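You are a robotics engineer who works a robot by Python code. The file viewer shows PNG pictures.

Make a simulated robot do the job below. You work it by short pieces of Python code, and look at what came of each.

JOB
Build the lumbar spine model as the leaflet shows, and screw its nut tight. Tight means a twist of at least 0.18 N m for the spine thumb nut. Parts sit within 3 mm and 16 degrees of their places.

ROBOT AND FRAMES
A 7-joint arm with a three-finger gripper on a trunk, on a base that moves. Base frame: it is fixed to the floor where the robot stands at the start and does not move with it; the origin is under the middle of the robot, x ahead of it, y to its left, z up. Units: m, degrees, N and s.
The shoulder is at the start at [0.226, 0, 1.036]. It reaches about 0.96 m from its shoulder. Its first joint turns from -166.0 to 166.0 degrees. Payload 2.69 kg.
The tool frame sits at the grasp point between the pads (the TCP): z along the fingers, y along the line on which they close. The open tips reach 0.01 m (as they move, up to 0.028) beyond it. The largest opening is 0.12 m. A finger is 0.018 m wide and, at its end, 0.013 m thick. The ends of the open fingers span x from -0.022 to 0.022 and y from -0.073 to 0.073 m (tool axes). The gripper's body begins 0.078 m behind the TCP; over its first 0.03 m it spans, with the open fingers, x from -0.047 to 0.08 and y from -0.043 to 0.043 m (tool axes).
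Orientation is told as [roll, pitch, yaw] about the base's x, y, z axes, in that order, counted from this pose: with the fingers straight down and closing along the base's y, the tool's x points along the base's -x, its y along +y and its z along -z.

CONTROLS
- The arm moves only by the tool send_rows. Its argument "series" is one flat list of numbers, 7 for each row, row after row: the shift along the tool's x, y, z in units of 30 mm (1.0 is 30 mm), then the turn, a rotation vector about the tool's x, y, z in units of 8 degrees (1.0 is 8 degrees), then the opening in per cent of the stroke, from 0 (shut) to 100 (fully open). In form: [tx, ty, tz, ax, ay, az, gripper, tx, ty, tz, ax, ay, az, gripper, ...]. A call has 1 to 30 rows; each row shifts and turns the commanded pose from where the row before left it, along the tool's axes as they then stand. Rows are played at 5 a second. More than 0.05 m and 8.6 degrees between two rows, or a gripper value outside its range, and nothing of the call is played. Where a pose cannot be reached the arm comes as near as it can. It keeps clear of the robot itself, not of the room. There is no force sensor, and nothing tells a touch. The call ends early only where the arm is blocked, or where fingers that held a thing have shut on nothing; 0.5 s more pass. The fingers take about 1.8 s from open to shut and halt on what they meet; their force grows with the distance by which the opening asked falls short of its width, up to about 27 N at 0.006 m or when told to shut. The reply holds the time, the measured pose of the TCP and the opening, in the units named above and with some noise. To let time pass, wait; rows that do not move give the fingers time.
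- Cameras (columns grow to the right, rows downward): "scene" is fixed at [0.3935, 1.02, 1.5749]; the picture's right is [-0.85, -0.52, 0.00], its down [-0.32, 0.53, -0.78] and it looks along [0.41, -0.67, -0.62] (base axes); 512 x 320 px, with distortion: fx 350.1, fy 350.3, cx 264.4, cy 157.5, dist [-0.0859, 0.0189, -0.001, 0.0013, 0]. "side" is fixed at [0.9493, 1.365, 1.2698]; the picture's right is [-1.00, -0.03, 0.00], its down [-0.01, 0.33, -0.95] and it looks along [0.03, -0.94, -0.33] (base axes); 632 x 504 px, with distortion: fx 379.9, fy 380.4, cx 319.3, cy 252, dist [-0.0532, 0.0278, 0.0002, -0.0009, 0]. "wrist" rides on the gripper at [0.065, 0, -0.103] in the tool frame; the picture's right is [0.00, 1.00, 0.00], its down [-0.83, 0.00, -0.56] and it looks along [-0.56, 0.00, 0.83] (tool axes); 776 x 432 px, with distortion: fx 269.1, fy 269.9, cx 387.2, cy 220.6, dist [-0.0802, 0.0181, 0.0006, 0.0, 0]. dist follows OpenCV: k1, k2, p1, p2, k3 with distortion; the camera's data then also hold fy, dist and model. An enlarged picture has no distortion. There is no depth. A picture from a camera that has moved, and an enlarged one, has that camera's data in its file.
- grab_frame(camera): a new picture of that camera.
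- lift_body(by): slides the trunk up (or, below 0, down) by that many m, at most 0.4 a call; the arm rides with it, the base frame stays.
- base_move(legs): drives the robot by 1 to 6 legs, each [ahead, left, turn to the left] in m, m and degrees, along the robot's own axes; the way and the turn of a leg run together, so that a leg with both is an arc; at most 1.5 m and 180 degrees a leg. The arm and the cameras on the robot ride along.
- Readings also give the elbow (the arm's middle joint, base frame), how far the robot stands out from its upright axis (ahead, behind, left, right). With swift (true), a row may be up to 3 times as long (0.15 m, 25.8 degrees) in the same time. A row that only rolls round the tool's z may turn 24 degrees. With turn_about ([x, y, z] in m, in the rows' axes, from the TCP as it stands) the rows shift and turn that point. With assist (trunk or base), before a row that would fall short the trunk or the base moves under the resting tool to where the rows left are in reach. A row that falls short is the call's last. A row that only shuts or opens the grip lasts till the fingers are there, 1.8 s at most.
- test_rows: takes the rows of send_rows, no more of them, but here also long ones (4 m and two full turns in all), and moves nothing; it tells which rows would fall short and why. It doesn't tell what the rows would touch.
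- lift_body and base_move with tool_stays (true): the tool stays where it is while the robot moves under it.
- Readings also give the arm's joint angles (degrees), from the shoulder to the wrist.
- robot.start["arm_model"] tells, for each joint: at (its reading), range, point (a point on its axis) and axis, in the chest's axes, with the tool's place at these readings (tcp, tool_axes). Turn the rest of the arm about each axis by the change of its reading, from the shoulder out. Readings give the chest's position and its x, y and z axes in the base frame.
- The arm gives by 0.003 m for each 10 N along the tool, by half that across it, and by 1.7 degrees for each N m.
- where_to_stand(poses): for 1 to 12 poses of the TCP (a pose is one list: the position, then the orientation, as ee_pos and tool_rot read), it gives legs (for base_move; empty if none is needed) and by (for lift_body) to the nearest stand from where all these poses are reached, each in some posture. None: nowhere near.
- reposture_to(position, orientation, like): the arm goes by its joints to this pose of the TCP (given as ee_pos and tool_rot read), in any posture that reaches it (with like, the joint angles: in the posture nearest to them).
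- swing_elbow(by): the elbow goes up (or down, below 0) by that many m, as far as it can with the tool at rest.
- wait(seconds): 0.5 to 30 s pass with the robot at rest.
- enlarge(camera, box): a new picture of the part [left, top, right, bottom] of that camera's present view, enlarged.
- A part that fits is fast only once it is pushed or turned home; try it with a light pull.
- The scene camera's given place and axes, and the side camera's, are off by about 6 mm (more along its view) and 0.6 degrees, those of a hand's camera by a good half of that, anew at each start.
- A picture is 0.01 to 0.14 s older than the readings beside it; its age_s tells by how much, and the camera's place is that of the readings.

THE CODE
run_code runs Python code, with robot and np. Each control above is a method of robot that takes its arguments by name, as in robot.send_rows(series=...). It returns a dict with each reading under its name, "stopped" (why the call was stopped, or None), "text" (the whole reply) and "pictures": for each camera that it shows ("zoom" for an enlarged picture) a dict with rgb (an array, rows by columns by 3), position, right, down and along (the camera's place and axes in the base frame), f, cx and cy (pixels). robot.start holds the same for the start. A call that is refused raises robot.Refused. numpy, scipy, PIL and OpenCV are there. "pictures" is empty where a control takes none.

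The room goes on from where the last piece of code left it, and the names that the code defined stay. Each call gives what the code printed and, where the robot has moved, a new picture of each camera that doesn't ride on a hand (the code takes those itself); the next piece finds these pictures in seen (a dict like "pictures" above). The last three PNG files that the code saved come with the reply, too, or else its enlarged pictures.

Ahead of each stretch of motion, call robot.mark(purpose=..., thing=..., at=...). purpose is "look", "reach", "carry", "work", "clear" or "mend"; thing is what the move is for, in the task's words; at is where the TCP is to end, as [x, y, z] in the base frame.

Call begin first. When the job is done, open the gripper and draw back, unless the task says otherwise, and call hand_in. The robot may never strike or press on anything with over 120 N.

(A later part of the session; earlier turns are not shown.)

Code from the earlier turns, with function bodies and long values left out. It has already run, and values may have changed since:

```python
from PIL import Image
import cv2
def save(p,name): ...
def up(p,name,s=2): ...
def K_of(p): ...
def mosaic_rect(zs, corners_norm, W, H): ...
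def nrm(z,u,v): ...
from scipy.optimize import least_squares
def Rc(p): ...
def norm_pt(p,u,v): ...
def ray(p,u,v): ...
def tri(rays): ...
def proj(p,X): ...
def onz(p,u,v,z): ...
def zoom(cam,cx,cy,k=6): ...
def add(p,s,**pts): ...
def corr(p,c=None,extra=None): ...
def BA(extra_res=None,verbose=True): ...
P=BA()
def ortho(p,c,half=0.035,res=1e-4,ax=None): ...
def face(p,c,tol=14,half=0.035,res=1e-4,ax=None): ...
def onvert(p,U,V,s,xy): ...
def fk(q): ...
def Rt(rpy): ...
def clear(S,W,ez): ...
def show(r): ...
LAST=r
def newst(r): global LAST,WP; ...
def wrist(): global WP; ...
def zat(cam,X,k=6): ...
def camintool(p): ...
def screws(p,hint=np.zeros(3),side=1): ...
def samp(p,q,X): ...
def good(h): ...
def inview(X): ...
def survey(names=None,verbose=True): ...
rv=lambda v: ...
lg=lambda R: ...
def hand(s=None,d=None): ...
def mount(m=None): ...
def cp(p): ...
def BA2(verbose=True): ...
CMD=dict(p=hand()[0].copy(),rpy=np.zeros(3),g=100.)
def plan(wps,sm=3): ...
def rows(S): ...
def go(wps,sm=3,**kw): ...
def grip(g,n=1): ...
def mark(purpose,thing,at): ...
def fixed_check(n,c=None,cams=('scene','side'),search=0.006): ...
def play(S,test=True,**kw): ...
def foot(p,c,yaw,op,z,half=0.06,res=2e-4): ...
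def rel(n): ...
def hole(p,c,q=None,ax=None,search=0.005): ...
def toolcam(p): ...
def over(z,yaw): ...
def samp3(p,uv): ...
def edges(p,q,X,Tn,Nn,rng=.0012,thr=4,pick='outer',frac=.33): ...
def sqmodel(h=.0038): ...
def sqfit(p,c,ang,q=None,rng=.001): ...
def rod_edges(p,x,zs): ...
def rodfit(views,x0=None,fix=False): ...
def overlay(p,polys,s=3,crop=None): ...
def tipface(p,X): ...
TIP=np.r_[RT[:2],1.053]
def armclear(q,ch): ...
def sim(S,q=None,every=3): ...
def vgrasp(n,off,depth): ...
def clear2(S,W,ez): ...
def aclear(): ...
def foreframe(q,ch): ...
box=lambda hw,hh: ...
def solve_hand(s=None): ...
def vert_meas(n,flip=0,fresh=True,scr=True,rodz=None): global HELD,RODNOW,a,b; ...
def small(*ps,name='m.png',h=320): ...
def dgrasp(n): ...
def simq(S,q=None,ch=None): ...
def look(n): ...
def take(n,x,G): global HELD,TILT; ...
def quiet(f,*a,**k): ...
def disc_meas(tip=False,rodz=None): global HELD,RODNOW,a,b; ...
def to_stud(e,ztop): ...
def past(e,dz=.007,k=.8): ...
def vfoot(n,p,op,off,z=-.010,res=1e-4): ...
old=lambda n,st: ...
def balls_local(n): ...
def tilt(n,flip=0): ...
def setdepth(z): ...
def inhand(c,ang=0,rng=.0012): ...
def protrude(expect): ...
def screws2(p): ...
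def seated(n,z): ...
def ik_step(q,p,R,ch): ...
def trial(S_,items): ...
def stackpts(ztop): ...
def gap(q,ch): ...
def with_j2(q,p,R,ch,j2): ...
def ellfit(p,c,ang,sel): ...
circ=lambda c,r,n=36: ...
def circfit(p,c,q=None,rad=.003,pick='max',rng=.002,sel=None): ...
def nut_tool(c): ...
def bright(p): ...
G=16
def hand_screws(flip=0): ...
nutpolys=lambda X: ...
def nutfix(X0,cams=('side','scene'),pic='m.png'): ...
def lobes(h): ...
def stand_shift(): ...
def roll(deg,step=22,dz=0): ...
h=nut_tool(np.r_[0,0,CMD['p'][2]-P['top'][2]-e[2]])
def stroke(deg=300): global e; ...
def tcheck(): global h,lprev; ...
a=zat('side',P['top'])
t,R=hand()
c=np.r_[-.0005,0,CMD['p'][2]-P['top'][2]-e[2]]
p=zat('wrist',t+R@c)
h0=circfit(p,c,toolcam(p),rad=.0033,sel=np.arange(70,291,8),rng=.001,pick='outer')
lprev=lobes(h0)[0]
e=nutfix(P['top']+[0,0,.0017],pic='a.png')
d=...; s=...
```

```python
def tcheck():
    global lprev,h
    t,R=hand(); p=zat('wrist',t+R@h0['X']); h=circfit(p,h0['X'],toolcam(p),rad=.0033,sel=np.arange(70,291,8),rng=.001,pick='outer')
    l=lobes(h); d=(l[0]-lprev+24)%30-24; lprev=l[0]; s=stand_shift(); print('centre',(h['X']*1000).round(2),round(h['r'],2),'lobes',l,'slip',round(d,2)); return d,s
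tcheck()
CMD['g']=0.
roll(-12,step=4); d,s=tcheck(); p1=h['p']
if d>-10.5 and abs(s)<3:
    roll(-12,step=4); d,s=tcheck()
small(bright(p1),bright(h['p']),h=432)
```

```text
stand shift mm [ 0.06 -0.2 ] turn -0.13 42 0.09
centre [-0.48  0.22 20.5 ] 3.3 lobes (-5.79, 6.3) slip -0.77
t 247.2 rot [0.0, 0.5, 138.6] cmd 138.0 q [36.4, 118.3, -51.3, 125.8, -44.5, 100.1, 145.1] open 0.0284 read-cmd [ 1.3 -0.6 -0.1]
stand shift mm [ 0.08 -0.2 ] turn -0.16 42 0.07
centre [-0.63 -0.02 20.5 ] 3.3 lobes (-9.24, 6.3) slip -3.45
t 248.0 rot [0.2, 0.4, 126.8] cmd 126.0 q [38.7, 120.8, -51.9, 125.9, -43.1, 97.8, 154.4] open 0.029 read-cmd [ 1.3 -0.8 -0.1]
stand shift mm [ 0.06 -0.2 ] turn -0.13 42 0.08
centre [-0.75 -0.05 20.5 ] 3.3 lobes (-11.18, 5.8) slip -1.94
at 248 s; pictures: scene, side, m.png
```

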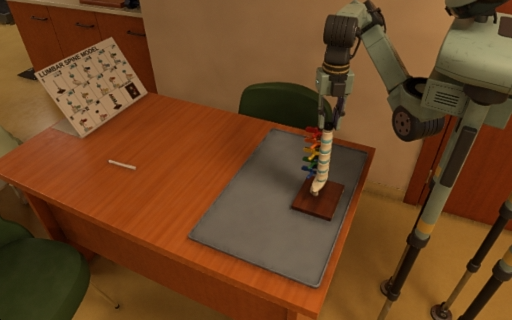

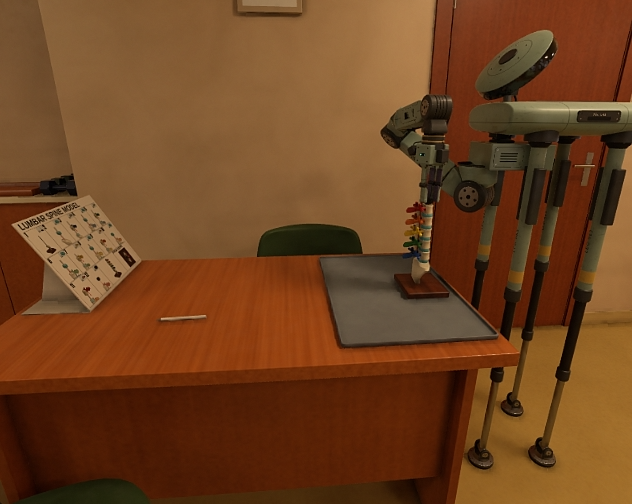

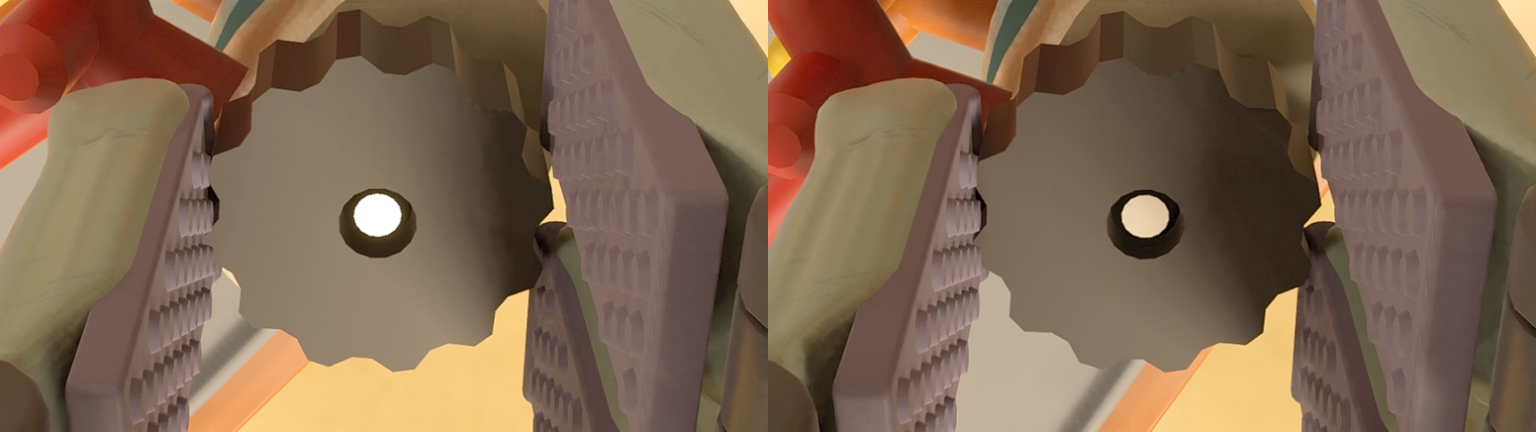

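```python
def far_views(): return [zoom('wrist',*c,4) for c in((560,40),(660,310),(250,60),(430,60),(140,230))]
wrist(); V0=far_views(); r0=LAST
mark('clear','spine thumb nut',CMD['p']+[0,0,.04])
grip(40)
wrist(); V1=far_views()
A_=[];B_=[]
for p,q in zip(V0,V1):
    g0,g1_=[cv2.cvtColor(z['rgb'],cv2.COLOR_RGB2GRAY) for z in(p,q)]; f=cv2.goodFeaturesToTrack(g0,60,.05,10)
    if f is None: continue
    f1,st,er=cv2.calcOpticalFlowPyrLK(g0,g1_,f,None,winSize=(21,21),maxLevel=3); k=st[:,0]==1
    A_+=[np.r_[norm_pt(p,*u[0]),1] for u in f[k]];B_+=[np.r_[norm_pt(q,*u[0]),1] for u in f1[k]]
A_,B_=[np.array(v)@mount()[1].T for v in(A_,B_)];A_/=np.linalg.norm(A_,axis=1)[:,None];B_/=np.linalg.norm(B_,axis=1)[:,None]
s_=least_squares(lambda w:((B_@rv(w).T-A_)*1000).ravel(),np.zeros(3),loss='cauchy',f_scale=.5,x_scale=1e-3)
print('spring-back about tool x,y,z (deg)',np.degrees(s_.x).round(3),len(A_),np.median(abs(s_.fun)).round(2),'twist',round(np.degrees(s_.x[2])/1.7,2),'readings',r0['tool_rot'],LAST['tool_rot'])
tcheck(); small(V0[0],V1[0],h=250)
```

```text
{'stopped': None, 'time_s': 248.8, 'ee_pos': [0.659, 0.2433, 1.0746], 'tool_rot': [0.2, 0.2, 126.0], 'opening': 0.0483, 'joint angles': [39.0, 121.0, -51.9, 126.0, -42.9, 97.5, 155.1], 'elbow': [0.703, -0.1075, 1.2403], 'chest position': [0.3549, 0.058, 1.0356]}
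read-cmd [-0.2  0.2 -1.2]
spring-back about tool x,y,z (deg) [-0.649 -0.201  1.37 ] 98 1.23 twist 0.81 readings [0.2, 0.4, 126.8] [0.2, 0.2, 126.0]
stand shift mm [ 0.06 -0.19] turn -0.15 42 0.09
centre [-0.08 -1.09 20.5 ] 3.3 lobes (-11.66, 5.9) slip -0.48
at 249 s; pictures: scene, side, m.png
```

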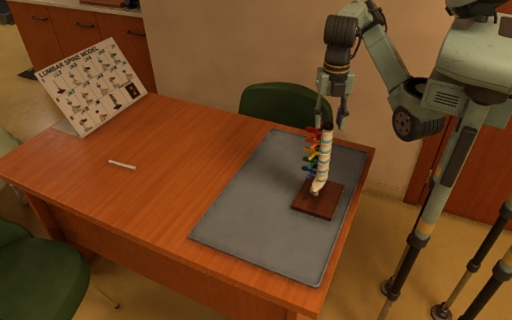

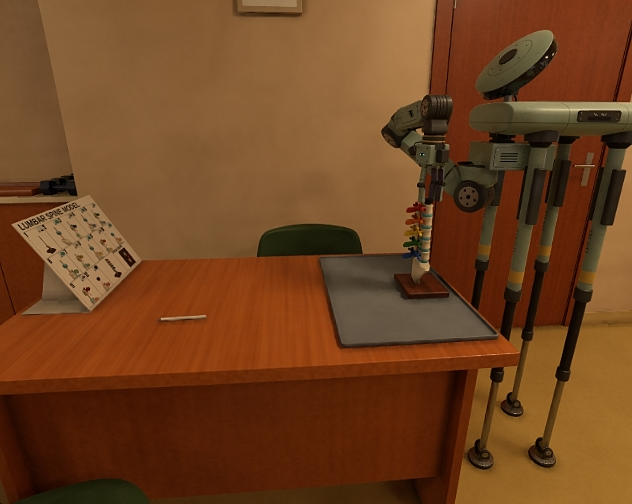

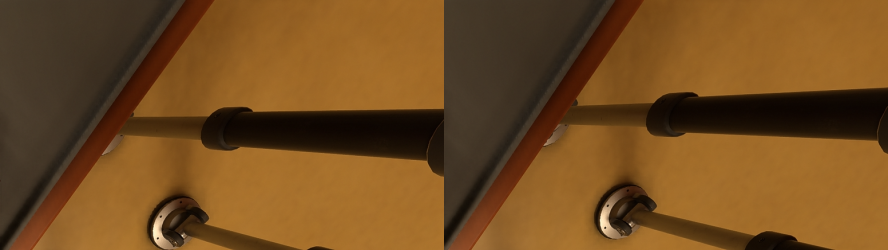

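```python
p0=CMD['p'].copy(); y0=CMD['rpy'][2]
mark('clear','spine thumb nut',[.76,.10,1.11])
S=plan([(p0+[0,0,.03],y0+3,46,.015),(p0+[.03,-.04,.04],y0+20,70,.03),([.76,.10,1.11],y0+45,100,.035)])
assert simq(S)>.05
play(S)
for n,z in (('blue',.896),('green',.932),('yellow',.968),('orange',1.004),('red',1.04)): seated(n,z)
e=nutfix(P['top']+[0,0,.0016],pic='b.png'); stand_shift()
a=zat('side',np.r_[TIP[:2],.92],4.3);b=zat('scene',np.r_[TIP[:2],.92],3.2);small(a,b,h=640,name='a.png')
```

```text
rows 10 min gap 0.181 end gap 0.204 q end [ 58. 111. -49. 117. -50. 113.  84.] max j4,j6 [126. 113.] j7 84.0 163.0
{'stopped': None, 'time_s': 251.3, 'ee_pos': [0.7609, 0.1007, 1.1114], 'tool_rot': [0.1, -0.2, 171.1], 'opening': 0.1199, 'joint angles': [56.7, 110.1, -48.8, 116.4, -50.2, 113.8, 84.9], 'elbow': [0.6566, -0.2059, 1.1789], 'chest position': [0.355, 0.0581, 1.0353]}
read-cmd [0.9 0.7 1.4]
blue top z 0.896 heading 7.2 radius err -0.2 fit 0.62
green top z 0.9322 heading 6.0 radius err -0.13 fit 0.62
yellow top z 0.9678 heading 5.8 radius err 0.11 fit 0.43
orange top z 1.0037 heading 6.6 radius err -0.38 fit 0.57
red top z 1.0394 heading 6.1 radius err -0.19 fit 0.6
nut top - tip [ 0.02 -0.61  1.61] 0.16
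stand shift mm [ 0.04 -0.2 ] turn -0.14 42 0.09
at 251 s; pictures: scene, side, b.png, a.png
```

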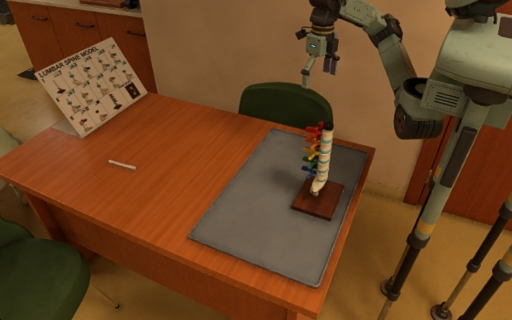

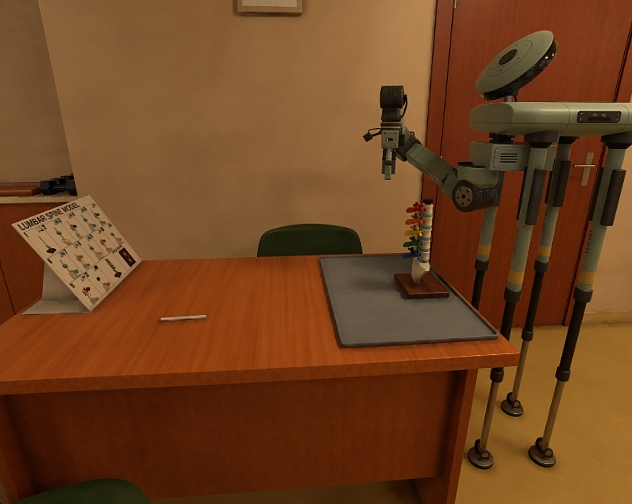

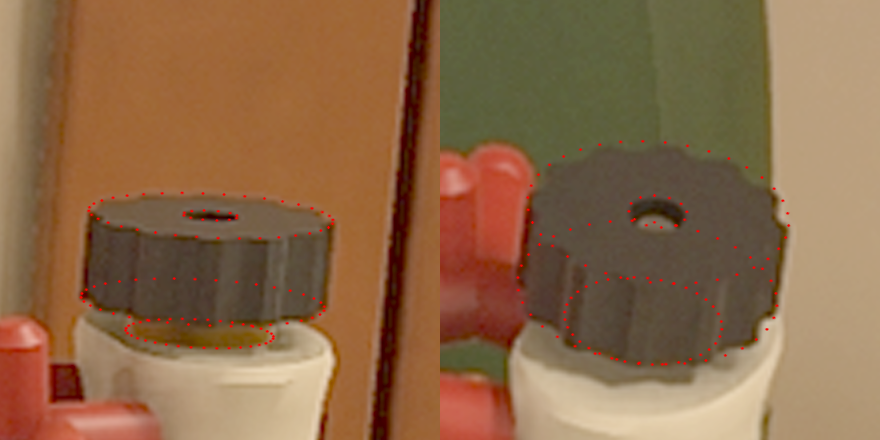

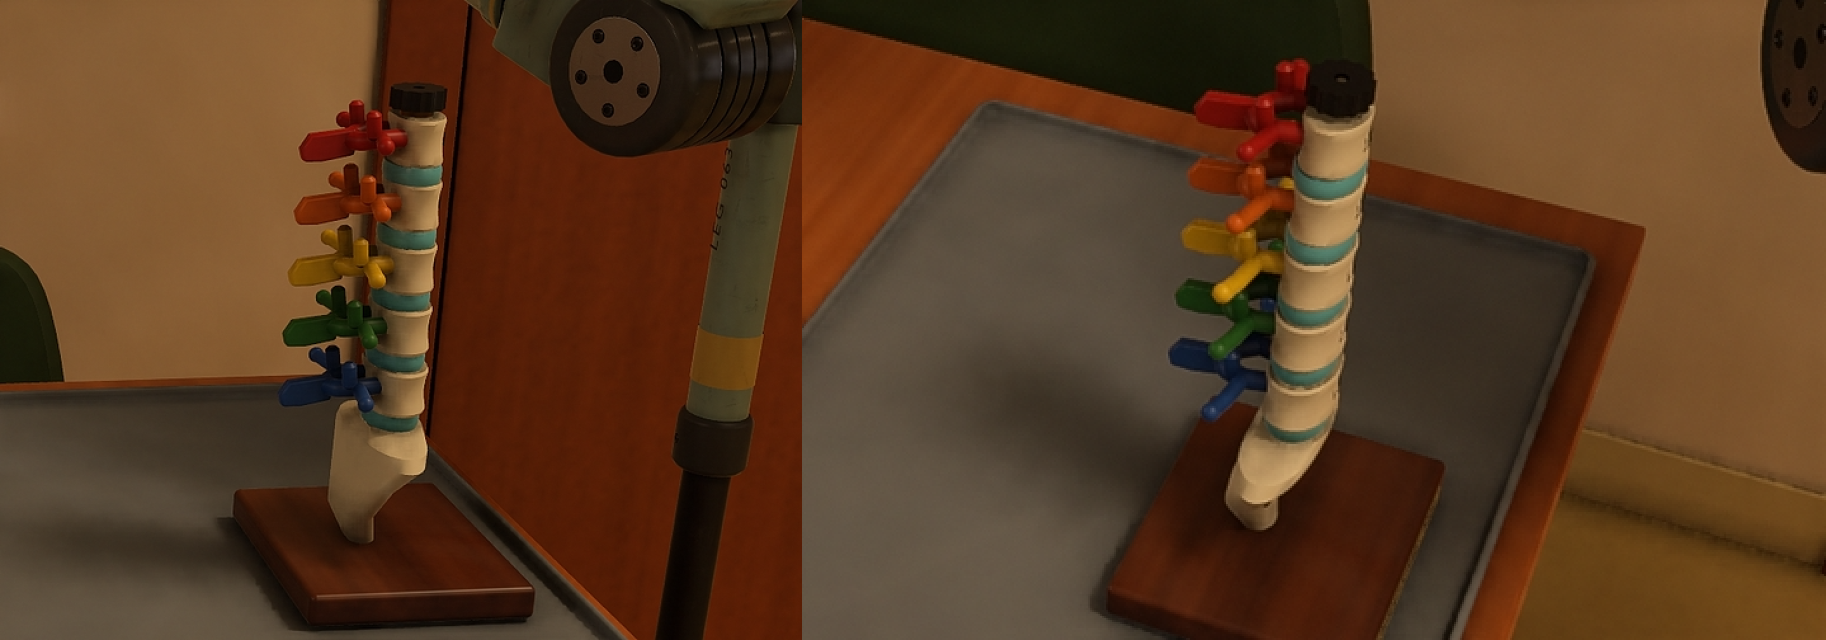

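Request:
hand_in()

```text
Handed in.
```

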